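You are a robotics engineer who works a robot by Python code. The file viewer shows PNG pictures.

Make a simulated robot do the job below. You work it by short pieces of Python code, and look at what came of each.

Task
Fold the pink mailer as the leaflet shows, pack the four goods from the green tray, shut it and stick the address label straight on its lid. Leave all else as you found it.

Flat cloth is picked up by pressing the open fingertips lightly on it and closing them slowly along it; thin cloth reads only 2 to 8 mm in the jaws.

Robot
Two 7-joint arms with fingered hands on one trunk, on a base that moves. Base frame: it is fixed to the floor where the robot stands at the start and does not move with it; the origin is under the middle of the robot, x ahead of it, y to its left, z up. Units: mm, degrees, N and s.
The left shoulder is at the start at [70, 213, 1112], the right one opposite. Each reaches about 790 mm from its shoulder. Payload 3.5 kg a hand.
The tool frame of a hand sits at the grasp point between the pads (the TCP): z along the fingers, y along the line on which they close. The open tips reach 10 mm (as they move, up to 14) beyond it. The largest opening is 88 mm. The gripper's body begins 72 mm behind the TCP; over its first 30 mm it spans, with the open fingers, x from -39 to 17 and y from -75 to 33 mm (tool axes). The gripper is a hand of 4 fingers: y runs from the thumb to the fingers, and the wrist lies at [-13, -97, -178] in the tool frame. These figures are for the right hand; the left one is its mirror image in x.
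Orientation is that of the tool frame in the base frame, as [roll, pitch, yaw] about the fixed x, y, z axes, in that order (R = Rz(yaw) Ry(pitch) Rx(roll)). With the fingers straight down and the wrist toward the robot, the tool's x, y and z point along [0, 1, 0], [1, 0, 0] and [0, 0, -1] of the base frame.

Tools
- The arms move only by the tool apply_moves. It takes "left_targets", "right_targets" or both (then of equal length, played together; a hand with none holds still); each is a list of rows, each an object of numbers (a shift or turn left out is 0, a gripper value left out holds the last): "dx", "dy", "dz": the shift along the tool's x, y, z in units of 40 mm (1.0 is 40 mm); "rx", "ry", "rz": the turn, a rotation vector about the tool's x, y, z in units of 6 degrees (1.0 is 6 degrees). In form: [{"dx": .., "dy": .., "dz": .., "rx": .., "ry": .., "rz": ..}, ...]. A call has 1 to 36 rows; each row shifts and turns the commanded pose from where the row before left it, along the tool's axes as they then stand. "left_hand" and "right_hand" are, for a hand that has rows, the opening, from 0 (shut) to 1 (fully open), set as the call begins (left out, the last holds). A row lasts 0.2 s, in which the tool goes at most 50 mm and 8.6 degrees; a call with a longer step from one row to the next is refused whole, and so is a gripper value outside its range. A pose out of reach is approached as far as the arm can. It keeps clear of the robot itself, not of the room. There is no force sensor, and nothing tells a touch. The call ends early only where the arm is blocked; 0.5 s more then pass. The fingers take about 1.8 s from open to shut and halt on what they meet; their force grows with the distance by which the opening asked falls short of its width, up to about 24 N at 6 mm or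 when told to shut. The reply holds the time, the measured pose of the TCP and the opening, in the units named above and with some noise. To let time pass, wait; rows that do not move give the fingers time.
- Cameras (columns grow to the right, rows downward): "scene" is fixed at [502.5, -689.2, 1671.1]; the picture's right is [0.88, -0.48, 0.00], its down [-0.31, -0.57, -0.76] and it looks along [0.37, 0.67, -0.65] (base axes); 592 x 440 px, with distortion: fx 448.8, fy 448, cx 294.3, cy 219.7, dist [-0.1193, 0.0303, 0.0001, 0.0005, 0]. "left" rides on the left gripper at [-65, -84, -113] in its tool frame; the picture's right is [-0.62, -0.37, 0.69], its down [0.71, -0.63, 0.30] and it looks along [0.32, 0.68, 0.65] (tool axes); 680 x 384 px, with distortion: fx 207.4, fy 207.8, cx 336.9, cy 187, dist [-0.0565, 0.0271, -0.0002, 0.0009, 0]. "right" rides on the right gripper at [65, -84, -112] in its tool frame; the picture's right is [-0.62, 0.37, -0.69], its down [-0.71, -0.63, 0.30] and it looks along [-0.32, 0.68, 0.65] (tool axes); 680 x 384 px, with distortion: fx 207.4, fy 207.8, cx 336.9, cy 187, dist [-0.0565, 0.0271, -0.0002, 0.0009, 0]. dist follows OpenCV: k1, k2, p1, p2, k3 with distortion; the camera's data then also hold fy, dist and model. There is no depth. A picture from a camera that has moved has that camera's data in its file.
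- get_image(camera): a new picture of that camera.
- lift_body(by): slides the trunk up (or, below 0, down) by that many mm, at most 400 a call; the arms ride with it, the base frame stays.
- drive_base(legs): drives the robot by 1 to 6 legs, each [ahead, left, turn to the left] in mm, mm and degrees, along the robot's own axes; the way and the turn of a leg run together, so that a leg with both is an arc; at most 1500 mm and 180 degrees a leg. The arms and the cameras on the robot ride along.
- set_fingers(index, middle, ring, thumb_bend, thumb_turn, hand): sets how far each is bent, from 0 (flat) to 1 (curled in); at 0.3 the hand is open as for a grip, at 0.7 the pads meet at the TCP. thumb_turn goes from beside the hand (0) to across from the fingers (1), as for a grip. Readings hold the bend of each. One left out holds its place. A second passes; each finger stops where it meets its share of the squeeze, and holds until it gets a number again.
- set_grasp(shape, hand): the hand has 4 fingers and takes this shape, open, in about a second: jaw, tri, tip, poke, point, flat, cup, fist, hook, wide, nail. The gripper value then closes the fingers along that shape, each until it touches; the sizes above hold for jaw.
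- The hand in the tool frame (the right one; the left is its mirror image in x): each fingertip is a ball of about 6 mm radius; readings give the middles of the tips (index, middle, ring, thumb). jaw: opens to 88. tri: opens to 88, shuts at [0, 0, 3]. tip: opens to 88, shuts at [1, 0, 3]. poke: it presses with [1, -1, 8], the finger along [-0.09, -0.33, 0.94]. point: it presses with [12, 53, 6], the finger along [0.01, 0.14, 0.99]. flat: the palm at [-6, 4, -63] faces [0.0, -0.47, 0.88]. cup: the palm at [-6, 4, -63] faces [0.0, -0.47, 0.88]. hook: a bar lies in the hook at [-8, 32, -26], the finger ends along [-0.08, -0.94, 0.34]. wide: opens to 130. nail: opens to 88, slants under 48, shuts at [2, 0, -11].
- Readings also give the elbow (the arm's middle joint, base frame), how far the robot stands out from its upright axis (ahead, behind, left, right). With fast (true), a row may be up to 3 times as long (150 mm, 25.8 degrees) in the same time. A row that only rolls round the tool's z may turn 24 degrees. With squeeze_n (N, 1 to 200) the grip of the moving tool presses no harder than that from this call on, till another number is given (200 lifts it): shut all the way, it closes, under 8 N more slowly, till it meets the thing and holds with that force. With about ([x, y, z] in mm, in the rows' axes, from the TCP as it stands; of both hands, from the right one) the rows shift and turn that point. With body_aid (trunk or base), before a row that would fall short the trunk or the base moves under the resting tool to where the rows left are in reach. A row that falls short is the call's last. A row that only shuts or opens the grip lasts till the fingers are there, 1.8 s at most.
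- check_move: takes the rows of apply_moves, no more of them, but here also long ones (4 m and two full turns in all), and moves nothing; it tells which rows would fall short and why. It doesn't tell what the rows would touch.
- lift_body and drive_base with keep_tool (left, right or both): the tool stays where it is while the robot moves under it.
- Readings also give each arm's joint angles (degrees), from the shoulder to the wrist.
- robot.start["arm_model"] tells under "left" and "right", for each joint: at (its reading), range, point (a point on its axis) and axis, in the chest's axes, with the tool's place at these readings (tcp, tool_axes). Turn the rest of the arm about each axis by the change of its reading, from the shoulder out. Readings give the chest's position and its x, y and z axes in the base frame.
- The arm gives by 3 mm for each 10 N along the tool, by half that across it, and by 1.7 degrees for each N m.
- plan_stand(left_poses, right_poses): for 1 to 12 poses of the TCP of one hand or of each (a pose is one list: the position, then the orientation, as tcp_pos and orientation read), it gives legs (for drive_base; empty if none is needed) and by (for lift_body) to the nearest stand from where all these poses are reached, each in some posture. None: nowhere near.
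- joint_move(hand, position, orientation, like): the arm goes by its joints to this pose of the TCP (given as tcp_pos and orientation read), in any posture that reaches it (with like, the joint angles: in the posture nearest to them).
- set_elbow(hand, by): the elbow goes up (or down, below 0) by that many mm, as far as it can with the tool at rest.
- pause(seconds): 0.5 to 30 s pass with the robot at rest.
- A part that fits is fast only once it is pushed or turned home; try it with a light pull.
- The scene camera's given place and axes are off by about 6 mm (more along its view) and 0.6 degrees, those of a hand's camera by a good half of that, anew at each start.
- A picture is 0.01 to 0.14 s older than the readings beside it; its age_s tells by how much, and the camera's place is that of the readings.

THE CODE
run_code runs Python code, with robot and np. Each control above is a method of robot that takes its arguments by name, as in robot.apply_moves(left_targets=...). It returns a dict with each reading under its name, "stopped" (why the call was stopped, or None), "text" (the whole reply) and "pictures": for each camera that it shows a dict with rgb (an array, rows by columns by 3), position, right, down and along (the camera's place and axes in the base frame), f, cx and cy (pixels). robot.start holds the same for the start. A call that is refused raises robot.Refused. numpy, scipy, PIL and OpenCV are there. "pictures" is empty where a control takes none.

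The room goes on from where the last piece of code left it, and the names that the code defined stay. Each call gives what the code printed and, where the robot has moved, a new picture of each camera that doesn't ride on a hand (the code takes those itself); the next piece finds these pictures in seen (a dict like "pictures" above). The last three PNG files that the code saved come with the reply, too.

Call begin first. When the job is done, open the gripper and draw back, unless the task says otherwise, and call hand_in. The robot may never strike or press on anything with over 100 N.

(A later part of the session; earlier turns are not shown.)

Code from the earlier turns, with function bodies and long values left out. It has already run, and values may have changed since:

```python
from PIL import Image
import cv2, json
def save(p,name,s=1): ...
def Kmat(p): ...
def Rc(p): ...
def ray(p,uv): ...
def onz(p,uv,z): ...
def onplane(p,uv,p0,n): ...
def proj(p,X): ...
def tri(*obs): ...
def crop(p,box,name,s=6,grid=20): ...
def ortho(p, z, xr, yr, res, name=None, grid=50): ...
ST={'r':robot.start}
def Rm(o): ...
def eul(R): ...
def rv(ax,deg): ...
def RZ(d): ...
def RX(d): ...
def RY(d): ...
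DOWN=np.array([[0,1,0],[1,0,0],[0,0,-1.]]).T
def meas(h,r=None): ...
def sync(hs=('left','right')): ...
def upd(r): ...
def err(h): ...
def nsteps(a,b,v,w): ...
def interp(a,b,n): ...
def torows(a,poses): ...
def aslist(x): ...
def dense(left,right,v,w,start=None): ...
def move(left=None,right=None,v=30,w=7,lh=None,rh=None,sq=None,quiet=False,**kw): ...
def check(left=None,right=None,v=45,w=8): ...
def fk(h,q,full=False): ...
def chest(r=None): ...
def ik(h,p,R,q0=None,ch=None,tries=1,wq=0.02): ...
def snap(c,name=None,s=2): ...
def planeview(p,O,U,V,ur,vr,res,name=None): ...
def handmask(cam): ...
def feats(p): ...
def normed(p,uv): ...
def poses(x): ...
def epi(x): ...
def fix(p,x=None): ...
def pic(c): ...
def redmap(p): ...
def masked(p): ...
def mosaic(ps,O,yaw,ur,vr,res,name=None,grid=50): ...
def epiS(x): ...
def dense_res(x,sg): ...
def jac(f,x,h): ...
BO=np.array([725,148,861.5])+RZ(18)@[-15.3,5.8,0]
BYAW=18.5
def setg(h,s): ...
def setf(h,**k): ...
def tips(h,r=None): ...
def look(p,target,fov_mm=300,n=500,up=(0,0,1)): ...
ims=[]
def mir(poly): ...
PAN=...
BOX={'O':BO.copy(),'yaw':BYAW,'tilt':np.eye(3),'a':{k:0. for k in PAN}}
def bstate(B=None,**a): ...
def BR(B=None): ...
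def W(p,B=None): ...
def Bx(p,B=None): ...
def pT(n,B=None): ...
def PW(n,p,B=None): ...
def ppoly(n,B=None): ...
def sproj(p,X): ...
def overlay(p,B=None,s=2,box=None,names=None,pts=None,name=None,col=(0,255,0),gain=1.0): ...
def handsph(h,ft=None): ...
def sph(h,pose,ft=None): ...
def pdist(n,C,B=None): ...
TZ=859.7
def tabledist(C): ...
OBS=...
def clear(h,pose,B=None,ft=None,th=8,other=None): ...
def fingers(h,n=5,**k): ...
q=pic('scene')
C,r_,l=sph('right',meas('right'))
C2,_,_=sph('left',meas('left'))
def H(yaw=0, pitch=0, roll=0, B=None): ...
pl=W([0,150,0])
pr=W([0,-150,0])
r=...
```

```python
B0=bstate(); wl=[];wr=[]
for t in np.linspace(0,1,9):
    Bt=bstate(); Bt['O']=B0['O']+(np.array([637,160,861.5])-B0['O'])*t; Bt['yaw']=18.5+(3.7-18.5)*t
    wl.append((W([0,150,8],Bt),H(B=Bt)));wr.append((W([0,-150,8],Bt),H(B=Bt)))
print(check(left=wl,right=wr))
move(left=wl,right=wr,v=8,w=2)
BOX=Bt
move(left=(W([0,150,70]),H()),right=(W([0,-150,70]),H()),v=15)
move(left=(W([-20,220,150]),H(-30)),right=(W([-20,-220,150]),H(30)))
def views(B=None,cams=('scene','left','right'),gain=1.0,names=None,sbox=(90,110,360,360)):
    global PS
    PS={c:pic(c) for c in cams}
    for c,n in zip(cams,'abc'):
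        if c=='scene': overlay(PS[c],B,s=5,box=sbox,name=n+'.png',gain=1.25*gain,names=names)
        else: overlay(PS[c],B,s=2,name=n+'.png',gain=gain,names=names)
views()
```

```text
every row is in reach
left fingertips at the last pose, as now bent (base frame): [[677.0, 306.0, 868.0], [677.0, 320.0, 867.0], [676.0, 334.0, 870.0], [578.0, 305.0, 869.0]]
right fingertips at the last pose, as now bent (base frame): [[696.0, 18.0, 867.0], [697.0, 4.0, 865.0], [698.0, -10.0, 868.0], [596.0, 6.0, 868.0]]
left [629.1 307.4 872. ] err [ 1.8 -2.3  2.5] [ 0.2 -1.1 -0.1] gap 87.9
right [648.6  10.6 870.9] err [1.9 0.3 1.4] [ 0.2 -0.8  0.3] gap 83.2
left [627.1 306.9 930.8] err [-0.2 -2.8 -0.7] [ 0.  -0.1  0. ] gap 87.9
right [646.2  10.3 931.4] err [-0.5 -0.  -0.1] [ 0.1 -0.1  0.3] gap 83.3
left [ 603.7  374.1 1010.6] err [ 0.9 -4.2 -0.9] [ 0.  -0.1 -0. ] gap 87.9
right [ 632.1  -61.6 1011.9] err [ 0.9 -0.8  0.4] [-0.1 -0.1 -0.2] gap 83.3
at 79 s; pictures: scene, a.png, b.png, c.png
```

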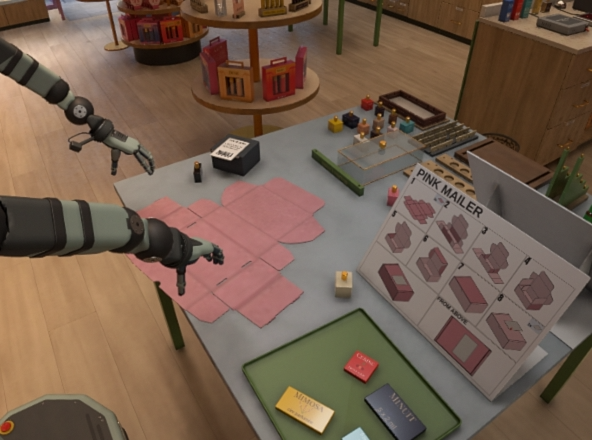

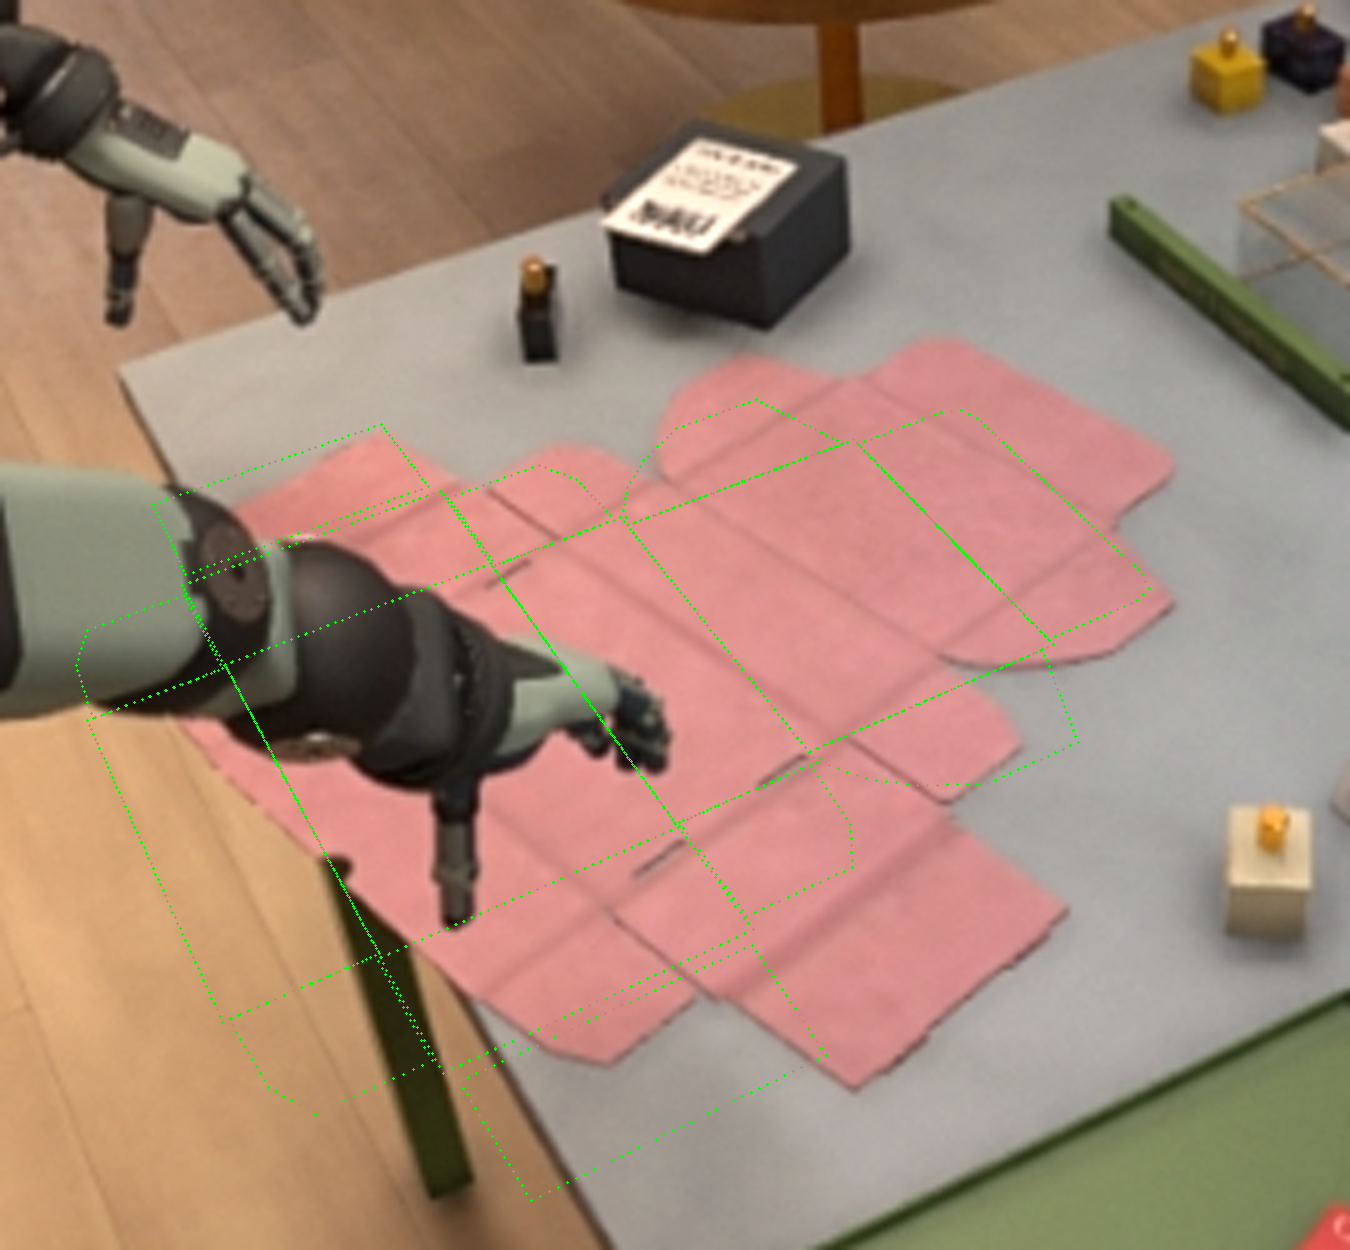

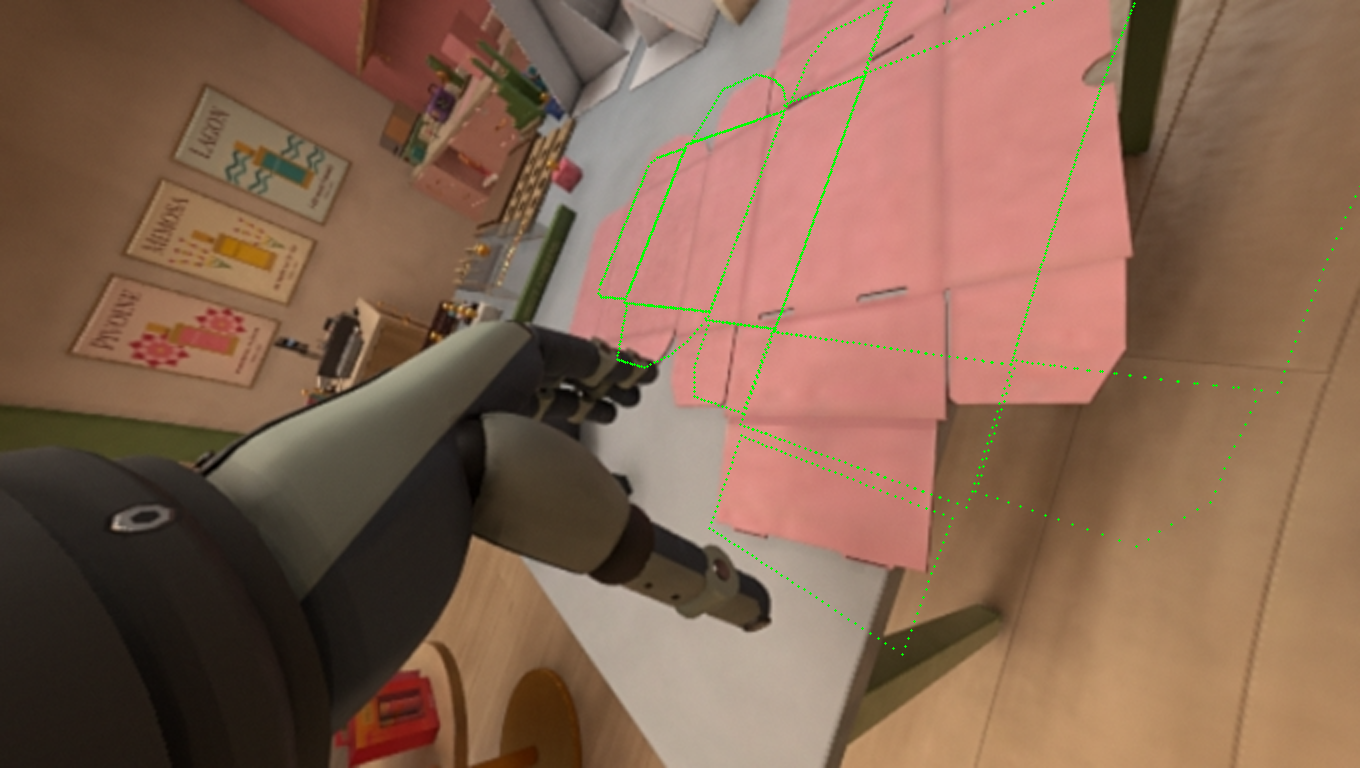

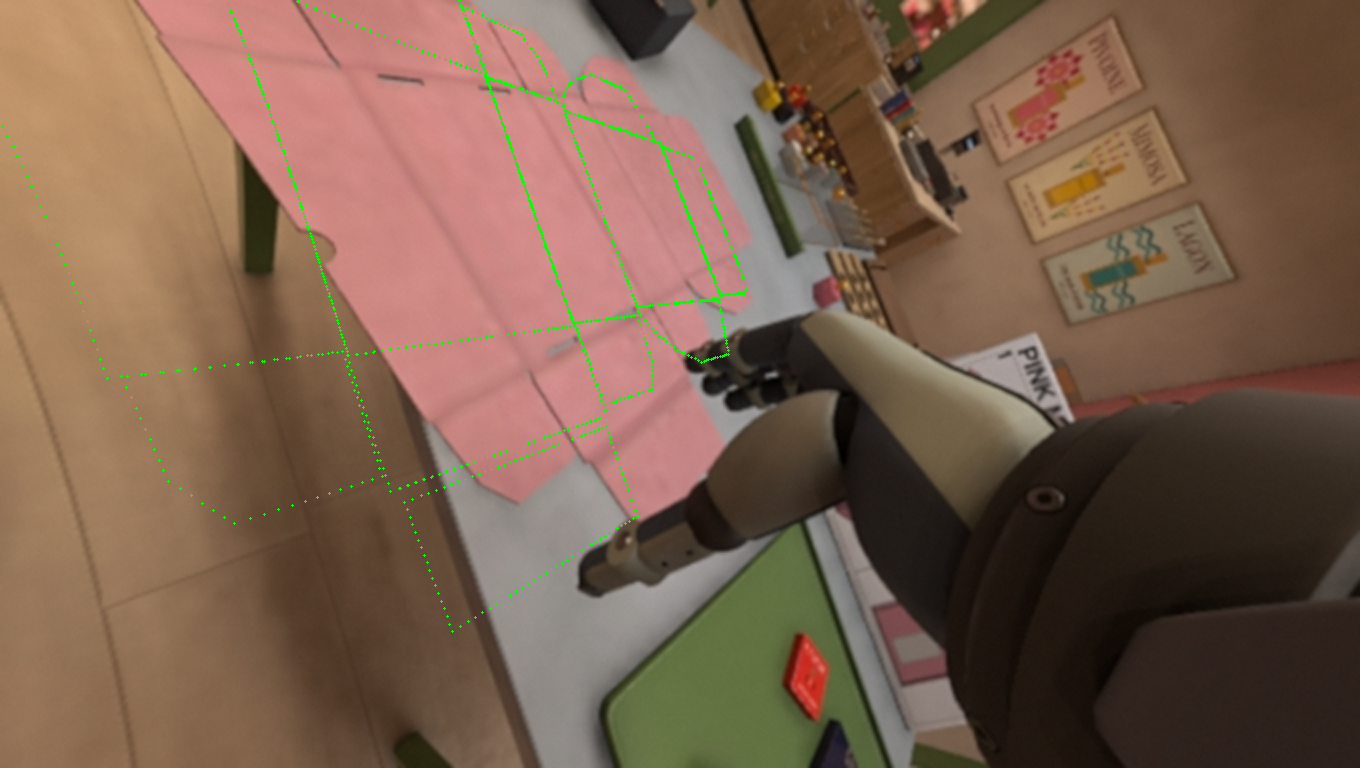

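```python
BOX=bstate(B0)
setg('left','flat');setg('right','flat');upd(robot.pause(seconds=1))
def tp(h,i): return np.array(ST['r'][h+'_fingertips'][i],float)
def at(h,i,p,R_): return (np.array(p,float)-R_@(tp(h,i) if np.isscalar(i) else np.array(i,float)),R_)
def touch(spec,z0,z1,step=1.5,defl=1.5):
    # spec: hand -> (tip, xy, R); lowers until the measured z stops following
    z={h:z0 for h in spec}; done={}; hist={h:[] for h in spec}
    while len(done)<len(spec):
        move(**{h:at(h,s[0],[*s[1][:2],z[h]],s[2]) for h,s in spec.items()},v=15,quiet=True)
        for h,s in spec.items():
            if h in done: continue
            tz=(meas(h)[0]+meas(h)[1]@np.array(s[0]))[2]; hist[h].append((round(z[h],1),round(float(tz),1)))
            if z[h]<=z1: done[h]=1
            else: z[h]=max(z1,z[h]-step)
    for h in spec: print(h,hist[h],ST['r'][h+'_fingertips'])
print(ST['r']['left_fingertips'],ST['r']['right_fingertips'])
tl=tp('left',1);tr=tp('right',1)
Rl=H(0,10);Rr=H(0,10)
a=at('left',tl,W([20,150,40]),Rl);b=at('right',tr,W([20,-150,40]),Rr)
print(check(left=a,right=b),clear('left',a),clear('right',b))
move(left=a,right=b)
touch({'left':(tl,W([20,150,0]),Rl),'right':(tr,W([20,-150,0]),Rr)},873,864)
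```

```text
[[-10.1, 81.2, -20.6], [9.2, 91.0, -17.6], [28.2, 82.3, -20.1], [-34.0, 46.9, -40.3]] [[9.0, 77.7, -15.8], [-9.0, 88.9, -16.8], [-27.3, 82.3, -20.2], [34.0, 46.7, -39.1]]
every row is in reach
left fingertips at the last pose, as now bent (base frame): [[677.0, 274.0, 904.0], [681.0, 295.0, 903.0], [666.0, 310.0, 903.0], [649.0, 239.0, 917.0]]
right fingertips at the last pose, as now bent (base frame): [[759.0, 27.0, 898.0], [776.0, 12.0, 900.0], [774.0, -7.0, 902.0], [719.0, 38.0, 915.0]] {} {}
left [601.8 259.  869.8] err [ 0.9 -2.2  1.4] [-0.   0.  -0.1] gap 0.0
right [695.1  -7.5 867.5] err [ 3.  -2.1 -2. ] [ 0.3  0.2 -0.1] gap 0.2
left [(873, 873.5), (871.5, 872.1), (870.0, 871.9), (868.5, 869.2), (867.0, 867.3), (865.5, 867.2), (864, 868.2)] [[-10.1, 81.2, -20.6], [9.5, 89.5, -17.0], [28.2, 82.3, -20.1], [-34.0, 46.9, -40.3]]
right [(873, 871.7), (871.5, 869.7), (870.0, 869.4), (868.5, 868.8), (867.0, 866.5), (865.5, 867.6), (864, 864.3)] [[10.4, 81.7, -22.6], [-9.0, 90.7, -21.4], [-26.8, 83.4, -20.6], [34.0, 46.7, -39.1]]
at 91 s; pictures: scene
```

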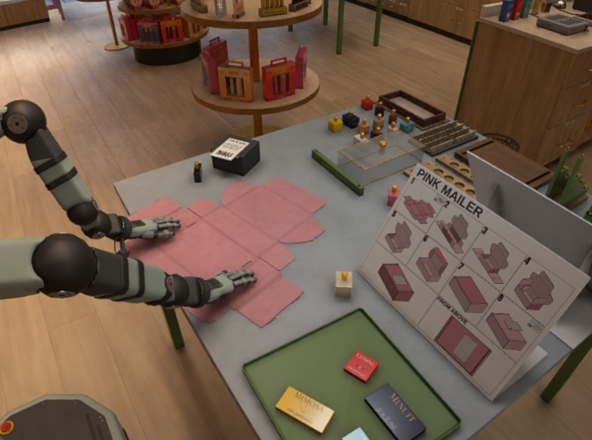

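```python
def Bt_(t):
    Bt=bstate(B0); Bt['O']=B0['O']+(np.array([637,160,861.5])-B0['O'])*t; Bt['yaw']=18.5+(3.7-18.5)*t; return Bt
def drag(t0,t1):
    wl=[];wr=[]
    for t in np.linspace(t0,t1,5):
        Bt=Bt_(t); wl.append(at('left',tl,W([20,150,3],Bt),H(0,10,B=Bt)));wr.append(at('right',tr,W([20,-150,3],Bt),H(0,10,B=Bt)))
    move(left=wl,right=wr,v=6,w=2); return Bt
Bt=drag(0,.35); print(tips('left'),tips('right'))
views(Bt,('scene',))
```

```text
left [588.2 271.2 833.5] err [ 1.8 -3.2  2.1] [ 0.4 -0.8 -0.5] gap 0.2
right [654.6   1.8 834. ] err [1.4 1.2 1.5] [ 0.1 -0.7  0.1] gap 0.2
[[664.4 278.  869. ]
 [668.5 298.9 865.5]
 [657.8 314.7 870.3]
 [633.2 246.4 881.8]] [[726.3  28.6 869.4]
 [739.8  12.9 867.8]
 [734.7  -6.8 867.8]
 [684.3  43.9 881. ]]
at 93 s; pictures: scene, a.png
```

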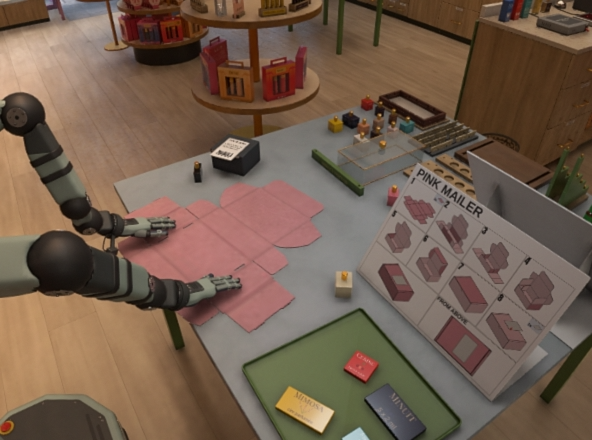

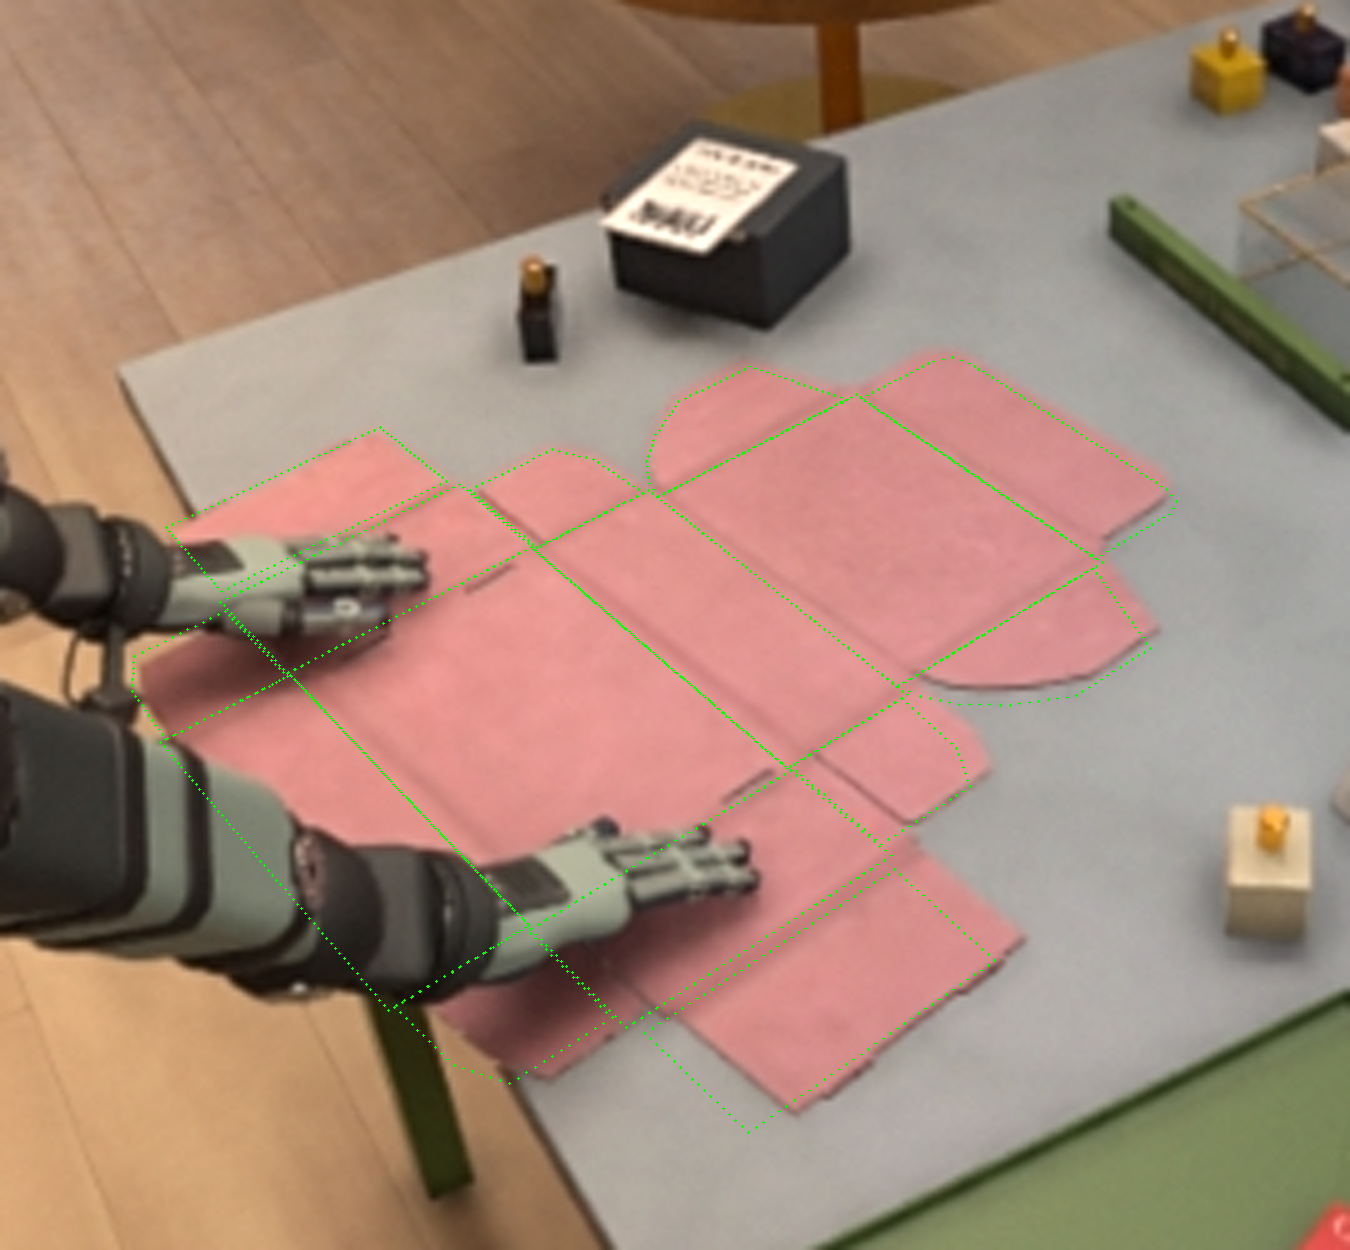

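```python
Bt=drag(.35,1.08); BOX=Bt
move(left=at('left',tl,W([20,150,60]),H(0,10)),right=at('right',tr,W([20,-150,60]),H(0,10)),v=15)
move(left=(W([-20,260,170]),H(-30)),right=(W([-60,-300,170]),H(30)))
from scipy.optimize import minimize
def pinkness(p):
    im=cv2.GaussianBlur(p['rgb'].astype('f'),(0,0),.6); s=im.sum(2)+15
    a=(im[...,0]-im[...,1])/s*3; b=(im[...,2]-im[...,1])/s*3
    return np.clip((a-.12)/.16,0,1)*np.clip((b+.13)/.08,0,1)
def silh(p,B,names=None):
    im=np.zeros((p['rgb'].shape[0]*2,p['rgb'].shape[1]*2),np.uint8)
    for n in names or PAN:
        P_=ppoly(n,B); Q=np.concatenate([np.linspace(a,b,7)[:-1] for a,b in zip(P_,np.roll(P_,-1,0))]); uv,ok=sproj(p,Q)
        if ok.sum()>2: cv2.fillPoly(im,[np.round(((uv[ok]+.5)*2-.5)*16).astype(np.int32)],255,cv2.LINE_8,4)
    return cv2.resize(im,None,fx=.5,fy=.5,interpolation=cv2.INTER_AREA)/255.
def robotmask(p):
    m=np.ones(p['rgb'].shape[:2],np.uint8); c,C=chest()
    for h in ('left','right'):
        Cc,r,l=sph(h,meas(h)); _,_,pts,_=fk(h,ST['r'][h+'_joint angles'],True); pts=pts@C.T+c
        ex=np.r_[np.linspace(pts[1],pts[3],12),np.linspace(pts[3],pts[5],12)]
        Cc=np.r_[Cc,ex];r=np.r_[r+3,np.full(24,60.)]
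        if p['cam']==h: keep=np.r_[l!='cam',np.zeros(24,bool)]; Cc=Cc[keep];r=r[keep]
        uv,ok=sproj(p,Cc); z=(Cc-p['position'])@p['along']
        for q,rr,zz in zip(uv[ok],r[ok],z[ok]):
            if zz>30: cv2.circle(m,(int(q[0]),int(q[1])),int(rr*p['f']/zz*1.1+2),0,-1)
    if p['cam']!='scene': m&=(handmask(p['cam'])>0)
    return m
def setp(B,keys,x):
    B=bstate(B);B['O']=B['O'].copy()
    for k,v in zip(keys,x):
        if k=='x':B['O'][0]=v
        elif k=='y':B['O'][1]=v
        elif k=='yaw':B['yaw']=v
        else:B['a'][k]=v
    return B
def getp(B,keys): return np.array([B['O'][0] if k=='x' else B['O'][1] if k=='y' else B['yaw'] if k=='yaw' else B['a'][k] for k in keys],float)
def fit(keys,ps=None,B=None,sgs=(6,3,1.2)):
    ps=ps or list(PS.values());B=B or BOX; x=getp(B,keys); D=[(p,pinkness(p),robotmask(p)) for p in ps]
    h=np.array([.4 if k=='yaw' else 1. for k in keys])
    for sg in sgs:
        def f(x):
            Bb=setp(B,keys,x); return np.concatenate([cv2.GaussianBlur(((silh(p,Bb)-k)*m).astype('f'),(0,0),sg)[::2,::2].ravel() for p,k,m in D])
        for it in range(5):
            J=jac(f,x,h); r=f(x); dx=np.linalg.solve(J.T@J+np.eye(len(x))*.02,-J.T@r); x=x+np.clip(dx,-12,12)
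            if abs(dx).max()<.15: break
    print({k:round(float(v),1) for k,v in zip(keys,x)},'res',round(float((r**2).sum()),1)); return setp(B,keys,x)
PS={c:pic(c) for c in ('scene','left','right')}
BOX=fit(['x','y','yaw']); views()
```

```text
left [560.  296.5 833.1] err [ 1.4 -2.1  1.7] [ 0.1 -1.   0.1] gap 80.6
right [573.3  17.1 833.4] err [ 0.4 -0.1  0.9] [-0.1 -0.2  0.1] gap 80.3
left [558.8 296.6 887.1] err [ 0.2 -2.  -1.3] [-0.1 -0.  -0. ] gap 0.0
right [571.8  15.5 888.9] err [-1.1 -1.7 -0.6] [-0.2  0.1  0.2] gap 0.1
left [ 599.9  418.  1032.4] err [ 0.  -1.8  0.9] [0.2 0.1 0.1] gap 80.4
right [ 584.2 -142.1 1030.4] err [-0.3 -0.7 -1.1] [ 0.1  0.1 -0.1] gap 80.3
{'x': 659.9, 'y': 155.3, 'yaw': 10.4} res 3725.9
at 101 s; pictures: scene, a.png, b.png, c.png
```

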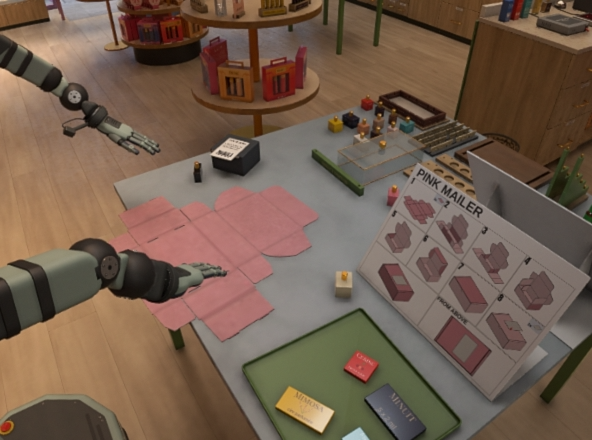

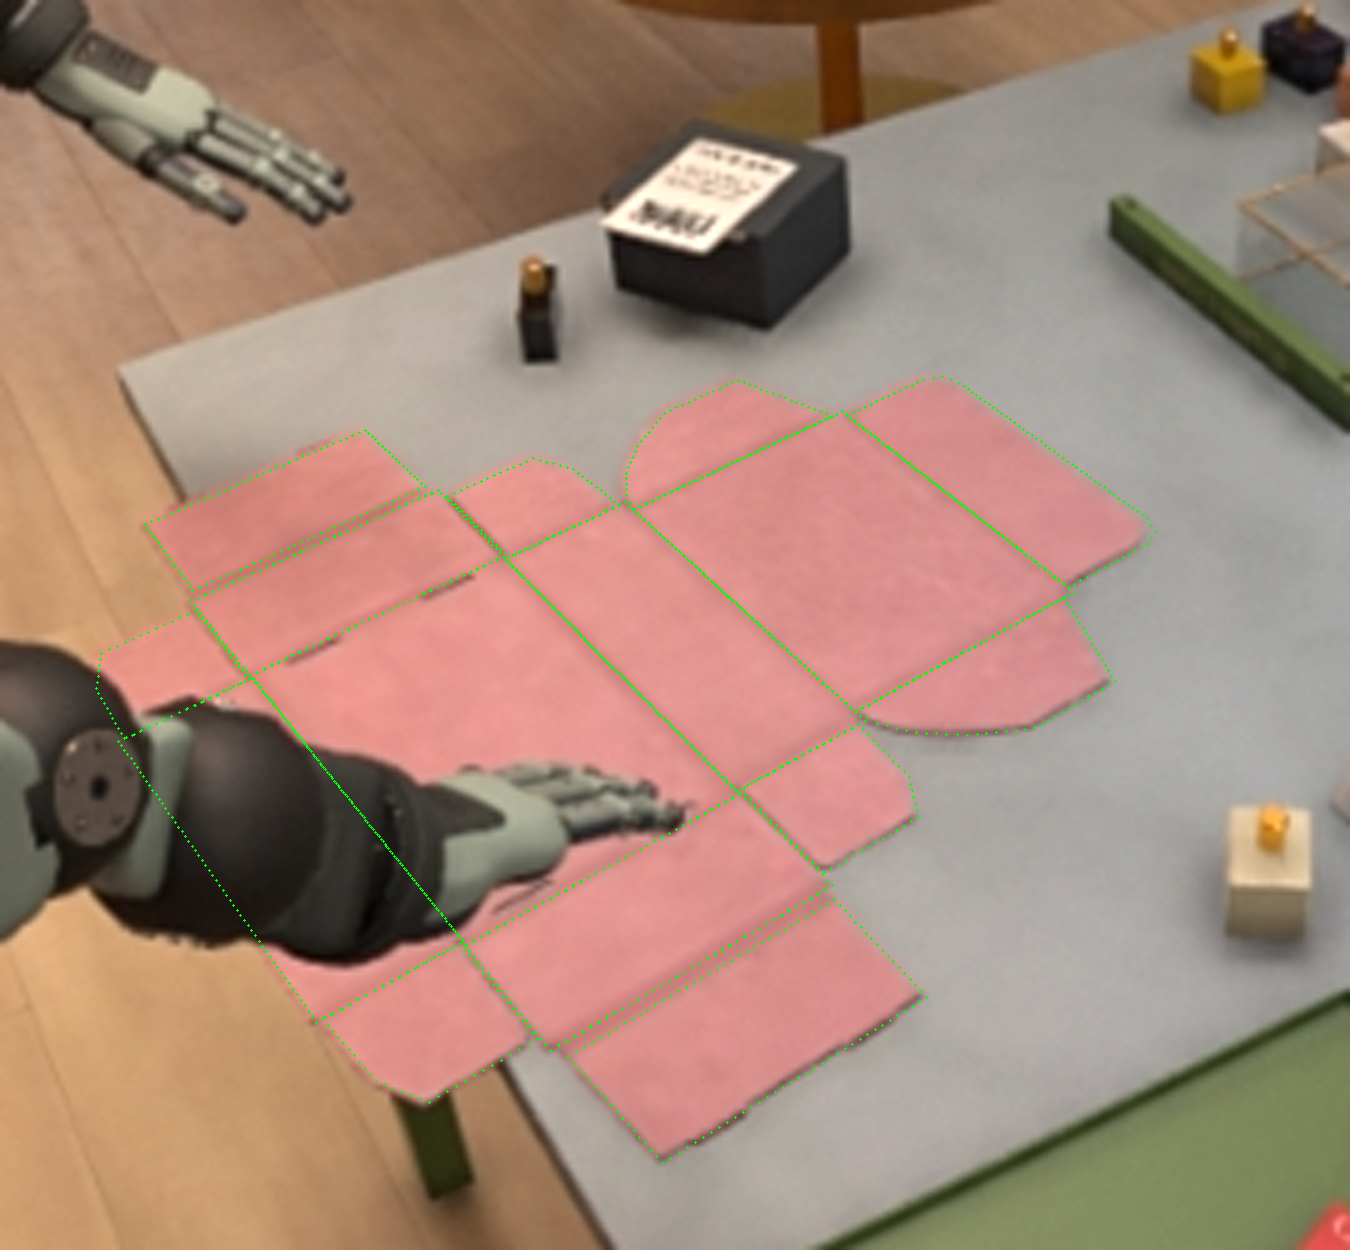

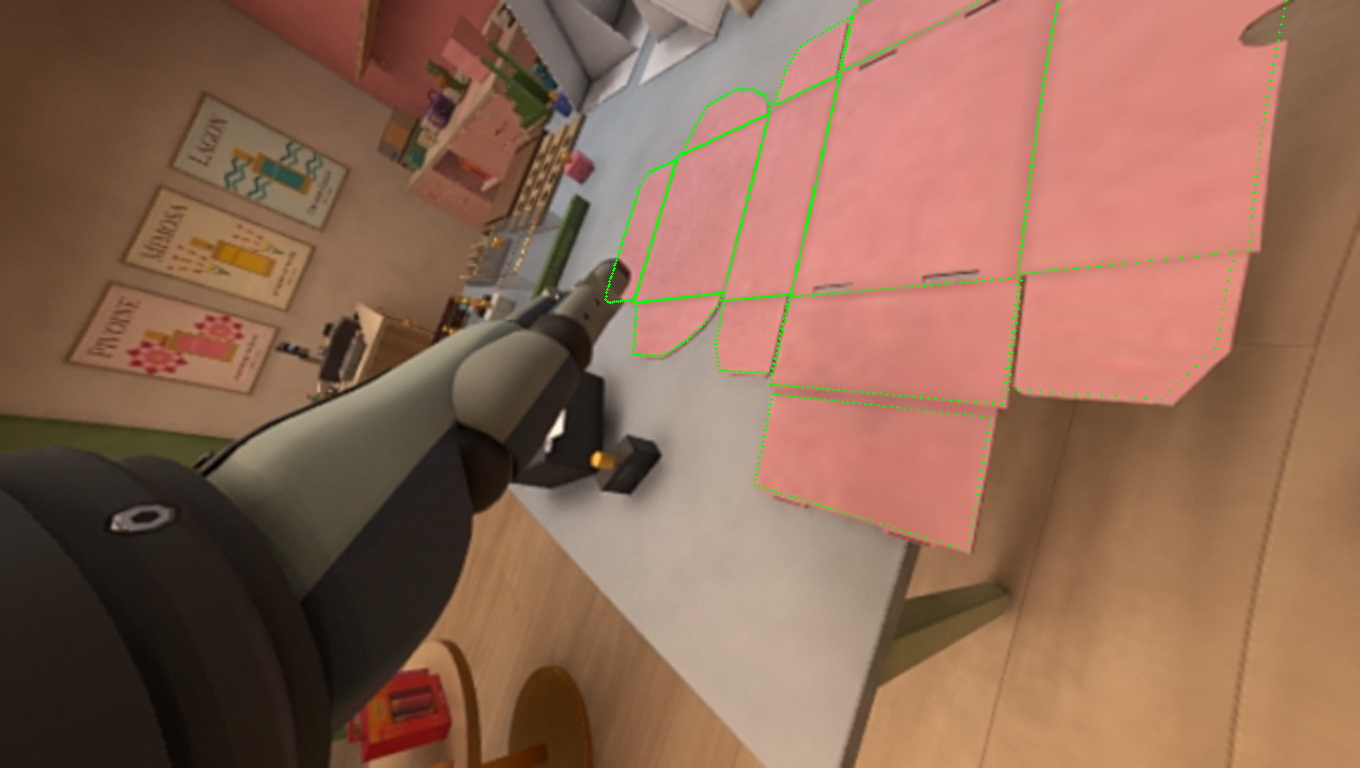

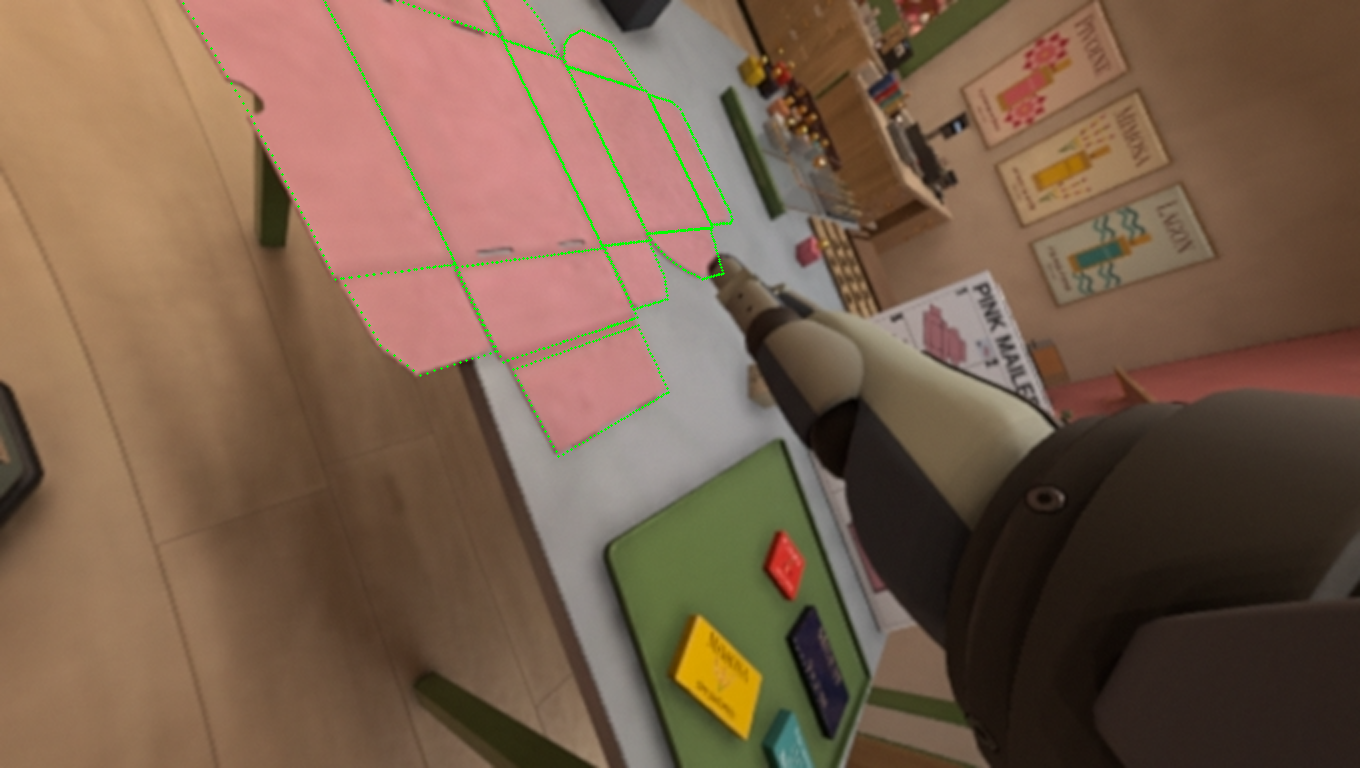

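```python
B0=bstate(); setg('left','flat');setg('right','flat')
tl=tp('left',1);tr=tp('right',1);print(tl,tr)
a=at('left',tl,W([25,160,30]),H(0,16));b=at('right',tr,W([25,-160,30]),H(0,16))
print(check(left=a,right=b),clear('left',a),clear('right',b))
move(left=a,right=b)
move(left=at('left',tl,W([25,160,3]),H(0,16)),right=at('right',tr,W([25,-160,2]),H(0,16)),v=8)
print(tips('left'),tips('right'))
wl=[];wr=[]
for t in np.linspace(0,1,5):
    Bt=bstate(B0); Bt['O']=B0['O']+(np.array([634,160,861.5])-B0['O'])*t; Bt['yaw']=10.4+(3.2-10.4)*t
    wl.append(at('left',tl,W([25,160,3],Bt),H(0,16,B=Bt)));wr.append(at('right',tr,W([25,-160,2],Bt),H(0,16,B=Bt)))
move(left=wl,right=wr,v=5,w=2);BOX=Bt
print(tips('left'),tips('right'))
move(left=at('left',tl,W([25,160,50]),H(0,16)),right=at('right',tr,W([25,-160,50]),H(0,16)),v=15)
PS={c:pic(c) for c in ('scene',)}
BOX=fit(['x','y','yaw']); views(cams=('scene',))
```

```text
[  9.3  89.  -15.4] [ -8.9  89.2 -16.1]
every row is in reach
left fingertips at the last pose, as now bent (base frame): [[649.0, 294.0, 895.0], [656.0, 315.0, 893.0], [646.0, 331.0, 896.0], [617.0, 264.0, 904.0]]
right fingertips at the last pose, as now bent (base frame): [[701.0, 18.0, 892.0], [713.0, 1.0, 890.0], [709.0, -19.0, 892.0], [660.0, 35.0, 901.0]] {} {}
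left [576.8 291.8 853.7] err [-0.6 -1.6  1.5] [-0.1  0.1 -0.2] gap 80.4
right [632.4  -3.3 849.2] err [ 0.7  0.2 -2.2] [0.  0.3 0.1] gap 80.3
left [576.7 290.5 825.5] err [-0.7 -2.9  0.3] [-0.1 -0.1 -0.2] gap 80.4
right [632.7  -4.6 825.6] err [ 1.  -1.1  2.2] [ 0.1 -0.2  0.2] gap 0.0
[[648.8 293.7 868.5]
 [656.4 314.1 868. ]
 [644.5 330.3 869. ]
 [616.1 263.1 877.3]] [[701.6  18.4 867.9]
 [715.1   1.8 869.3]
 [709.7 -19.6 868.6]
 [659.8  35.  876.2]]
left [569.4 305.2 826.2] err [ 0.  -2.1  1. ] [-0.1 -0.6 -0.1] gap 0.1
right [588.    4.8 825.3] err [ 1.8 -1.2  1.9] [-0.1 -0.4 -0.1] gap 0.0
[[641.7 299.7 870.7]
 [649.1 318.8 866.1]
 [641.2 336.3 870.4]
 [604.6 273.1 878.3]] [[659.2  18.7 867.8]
 [670.   -0.3 867.1]
 [662.5 -19.4 869.5]
 [619.9  40.7 875.9]]
left [570.5 305.1 873.1] err [ 1.1 -2.2  0.9] [-0.1 -0.3  0.1] gap 0.1
right [586.2   5.4 869.9] err [-0.  -0.6 -1.5] [-0.2  0.3 -0. ] gap 0.0
{'x': 640.7, 'y': 159.7, 'yaw': 6.0} res 2126.8
at 111 s; pictures: scene, a.png
```

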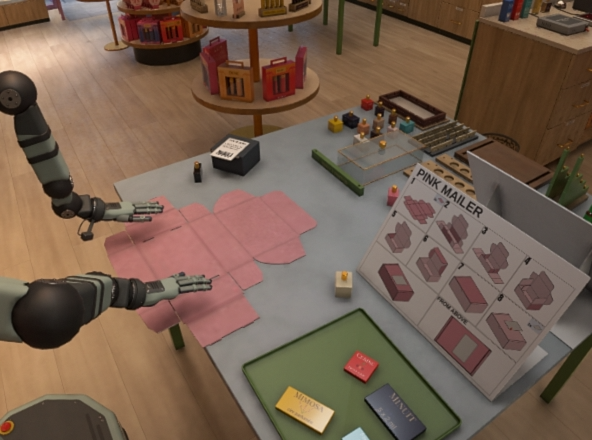

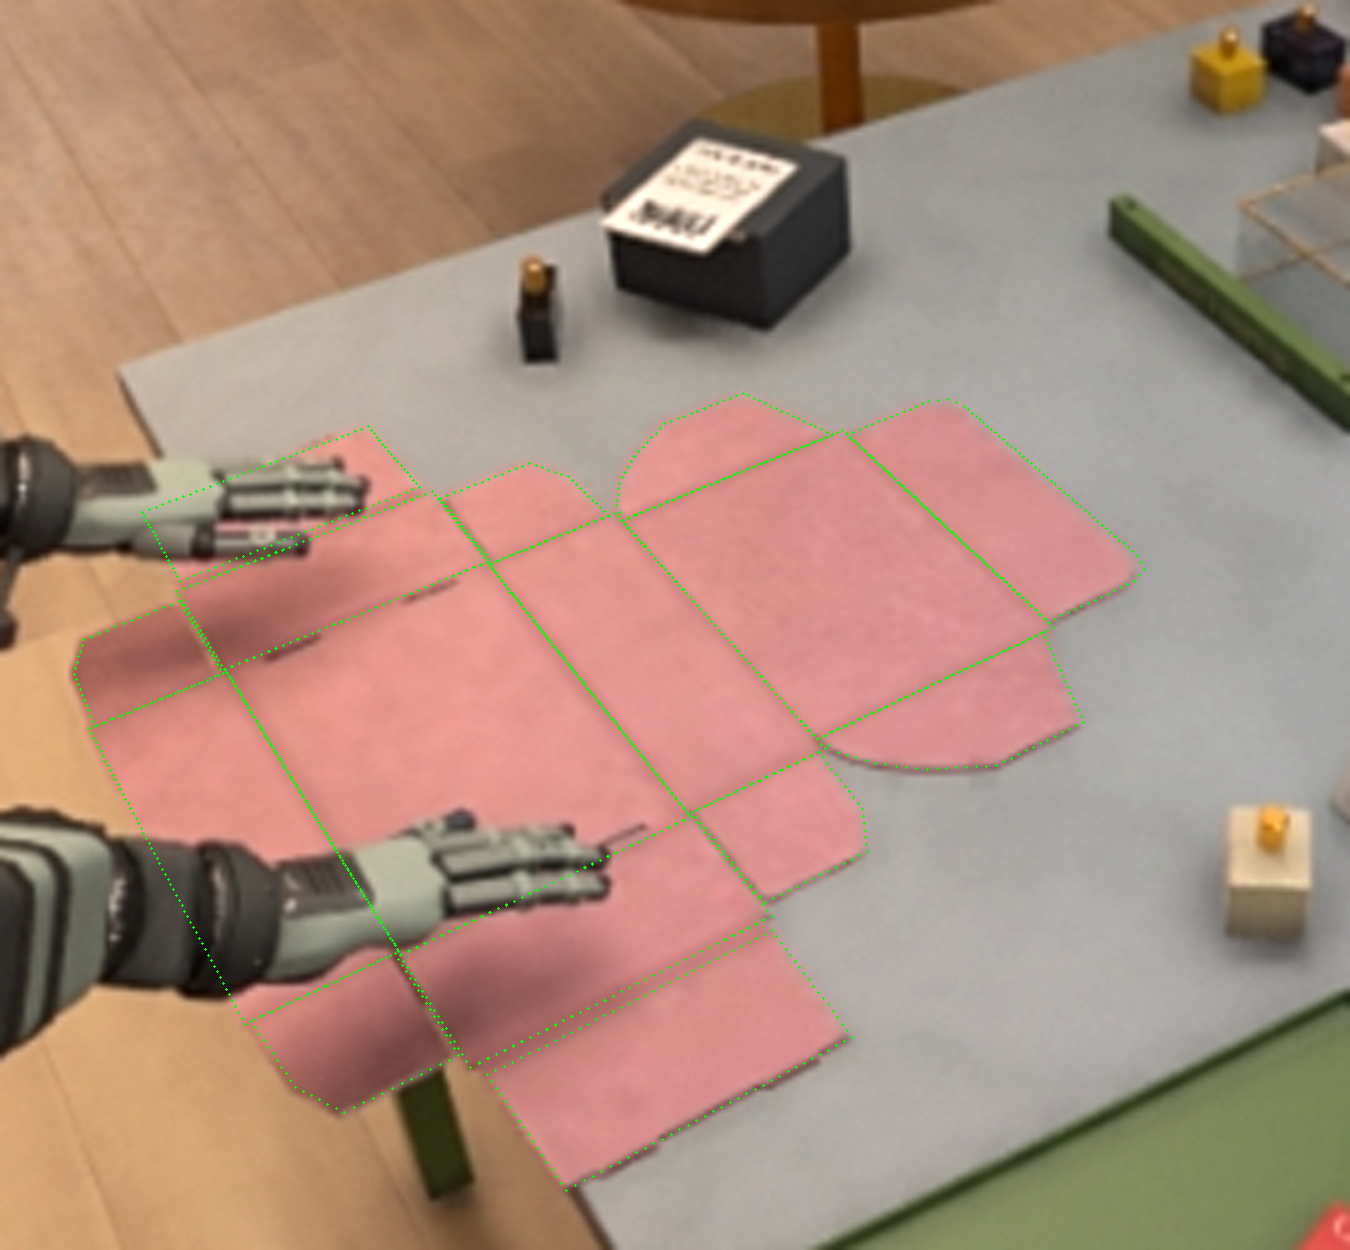

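```python
move(left=at('left',tl,W([25,160,110]),H(0,10)),right=at('right',tr,W([25,-260,110]),H(20,10)))
setg('left','jaw');upd(robot.pause(seconds=1)); print(ST['r']['left_fingertips'])
th=tp('left',3)
a=at('left',th,W([-80,10,40]),H(0,28)); b=at('right',tr,W([130,-260,45]),H(80,10))
print(check(left=a,right=b),clear('left',a),clear('right',b,other=(a,None)))
move(left=a,right=[at('right',tr,W([130,-260,110]),H(80,10)),b])
for z in (10,6,3,1):
    move(left=at('left',th,W([-80,10,z]),H(0,28)),v=6); print(Bx(tips('left')))
views()
```

```text
left [565.1 301.1 942.1] err [-0.2 -2.2  1.2] [ 0.  -0.4 -0. ] gap 0.1
right [ 613.4 -125.9  938.2] err [ 1.  -0.3 -2. ] [0.  0.2 0.2] gap 0.0
[[-4.3, 49.1, 2.1], [9.2, 50.3, 3.0], [23.7, 50.9, 0.2], [-0.4, -49.8, 1.8]]
right hand would fall short: row 1 (row 1: the arm is stretched; short by 77.0 mm and 25.0 degrees; no clear posture reaches the last pose from here; it does with the base 200.0 mm ahead and 0.0 to the left and the trunk moved by -150.0; with body_aid the robot looks for a place from which the rows are in reach)
left fingertips at the last pose, as now bent (base frame): [[647.0, 164.0, 948.0], [647.0, 178.0, 948.0], [645.0, 192.0, 951.0], [559.0, 160.0, 903.0]]
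right fingertips at the last pose, as now bent (base frame): [[778.0, -93.0, 908.0], [798.0, -86.0, 905.0], [816.0, -95.0, 907.0], [752.0, -128.0, 920.0]] {} {}
left [590.1 209.1 932.2] err [-12.8  42.9   5.7] [-0.6  5.9 -0. ] gap 82.3
right [ 722.6 -155.4  937.6] err [-59.8  14.1  62.4] [  0.1   0.2 -22.4] gap 0.0
left [586.7 208.8 900.5] err [-16.2  42.6   4. ] [-0.6  5.9 -0.1] gap 82.3
[[ -2.3  50.1  55.5]
 [ -0.8  63.6  55.1]
 [ -1.3  78.1  58. ]
 [-94.   54.2  18.6]]
left [586.1 209.1 898.7] err [-16.8  42.9   6.2] [-0.7  6.  -0.1] gap 82.3
[[ -2.8  50.5  53.7]
 [ -1.3  64.   53.2]
 [ -1.8  78.5  56. ]
 [-94.6  54.5  16.9]]
left [585.7 209.6 895.4] err [-17.2  43.4   5.9] [-0.7  5.9 -0.1] gap 82.3
[[ -3.2  51.   50.4]
 [ -1.7  64.5  50. ]
 [ -2.2  79.1  52.8]
 [-94.9  55.1  13.5]]
left [586.2 208.9 894. ] err [-16.7  42.7   6.5] [-0.7  5.9 -0.1] gap 82.3
[[ -2.7  50.3  49. ]
 [ -1.3  63.8  48.6]
 [ -1.7  78.3  51.4]
 [-94.5  54.3  12.1]]
at 121 s; pictures: scene, a.png, b.png, c.png
```

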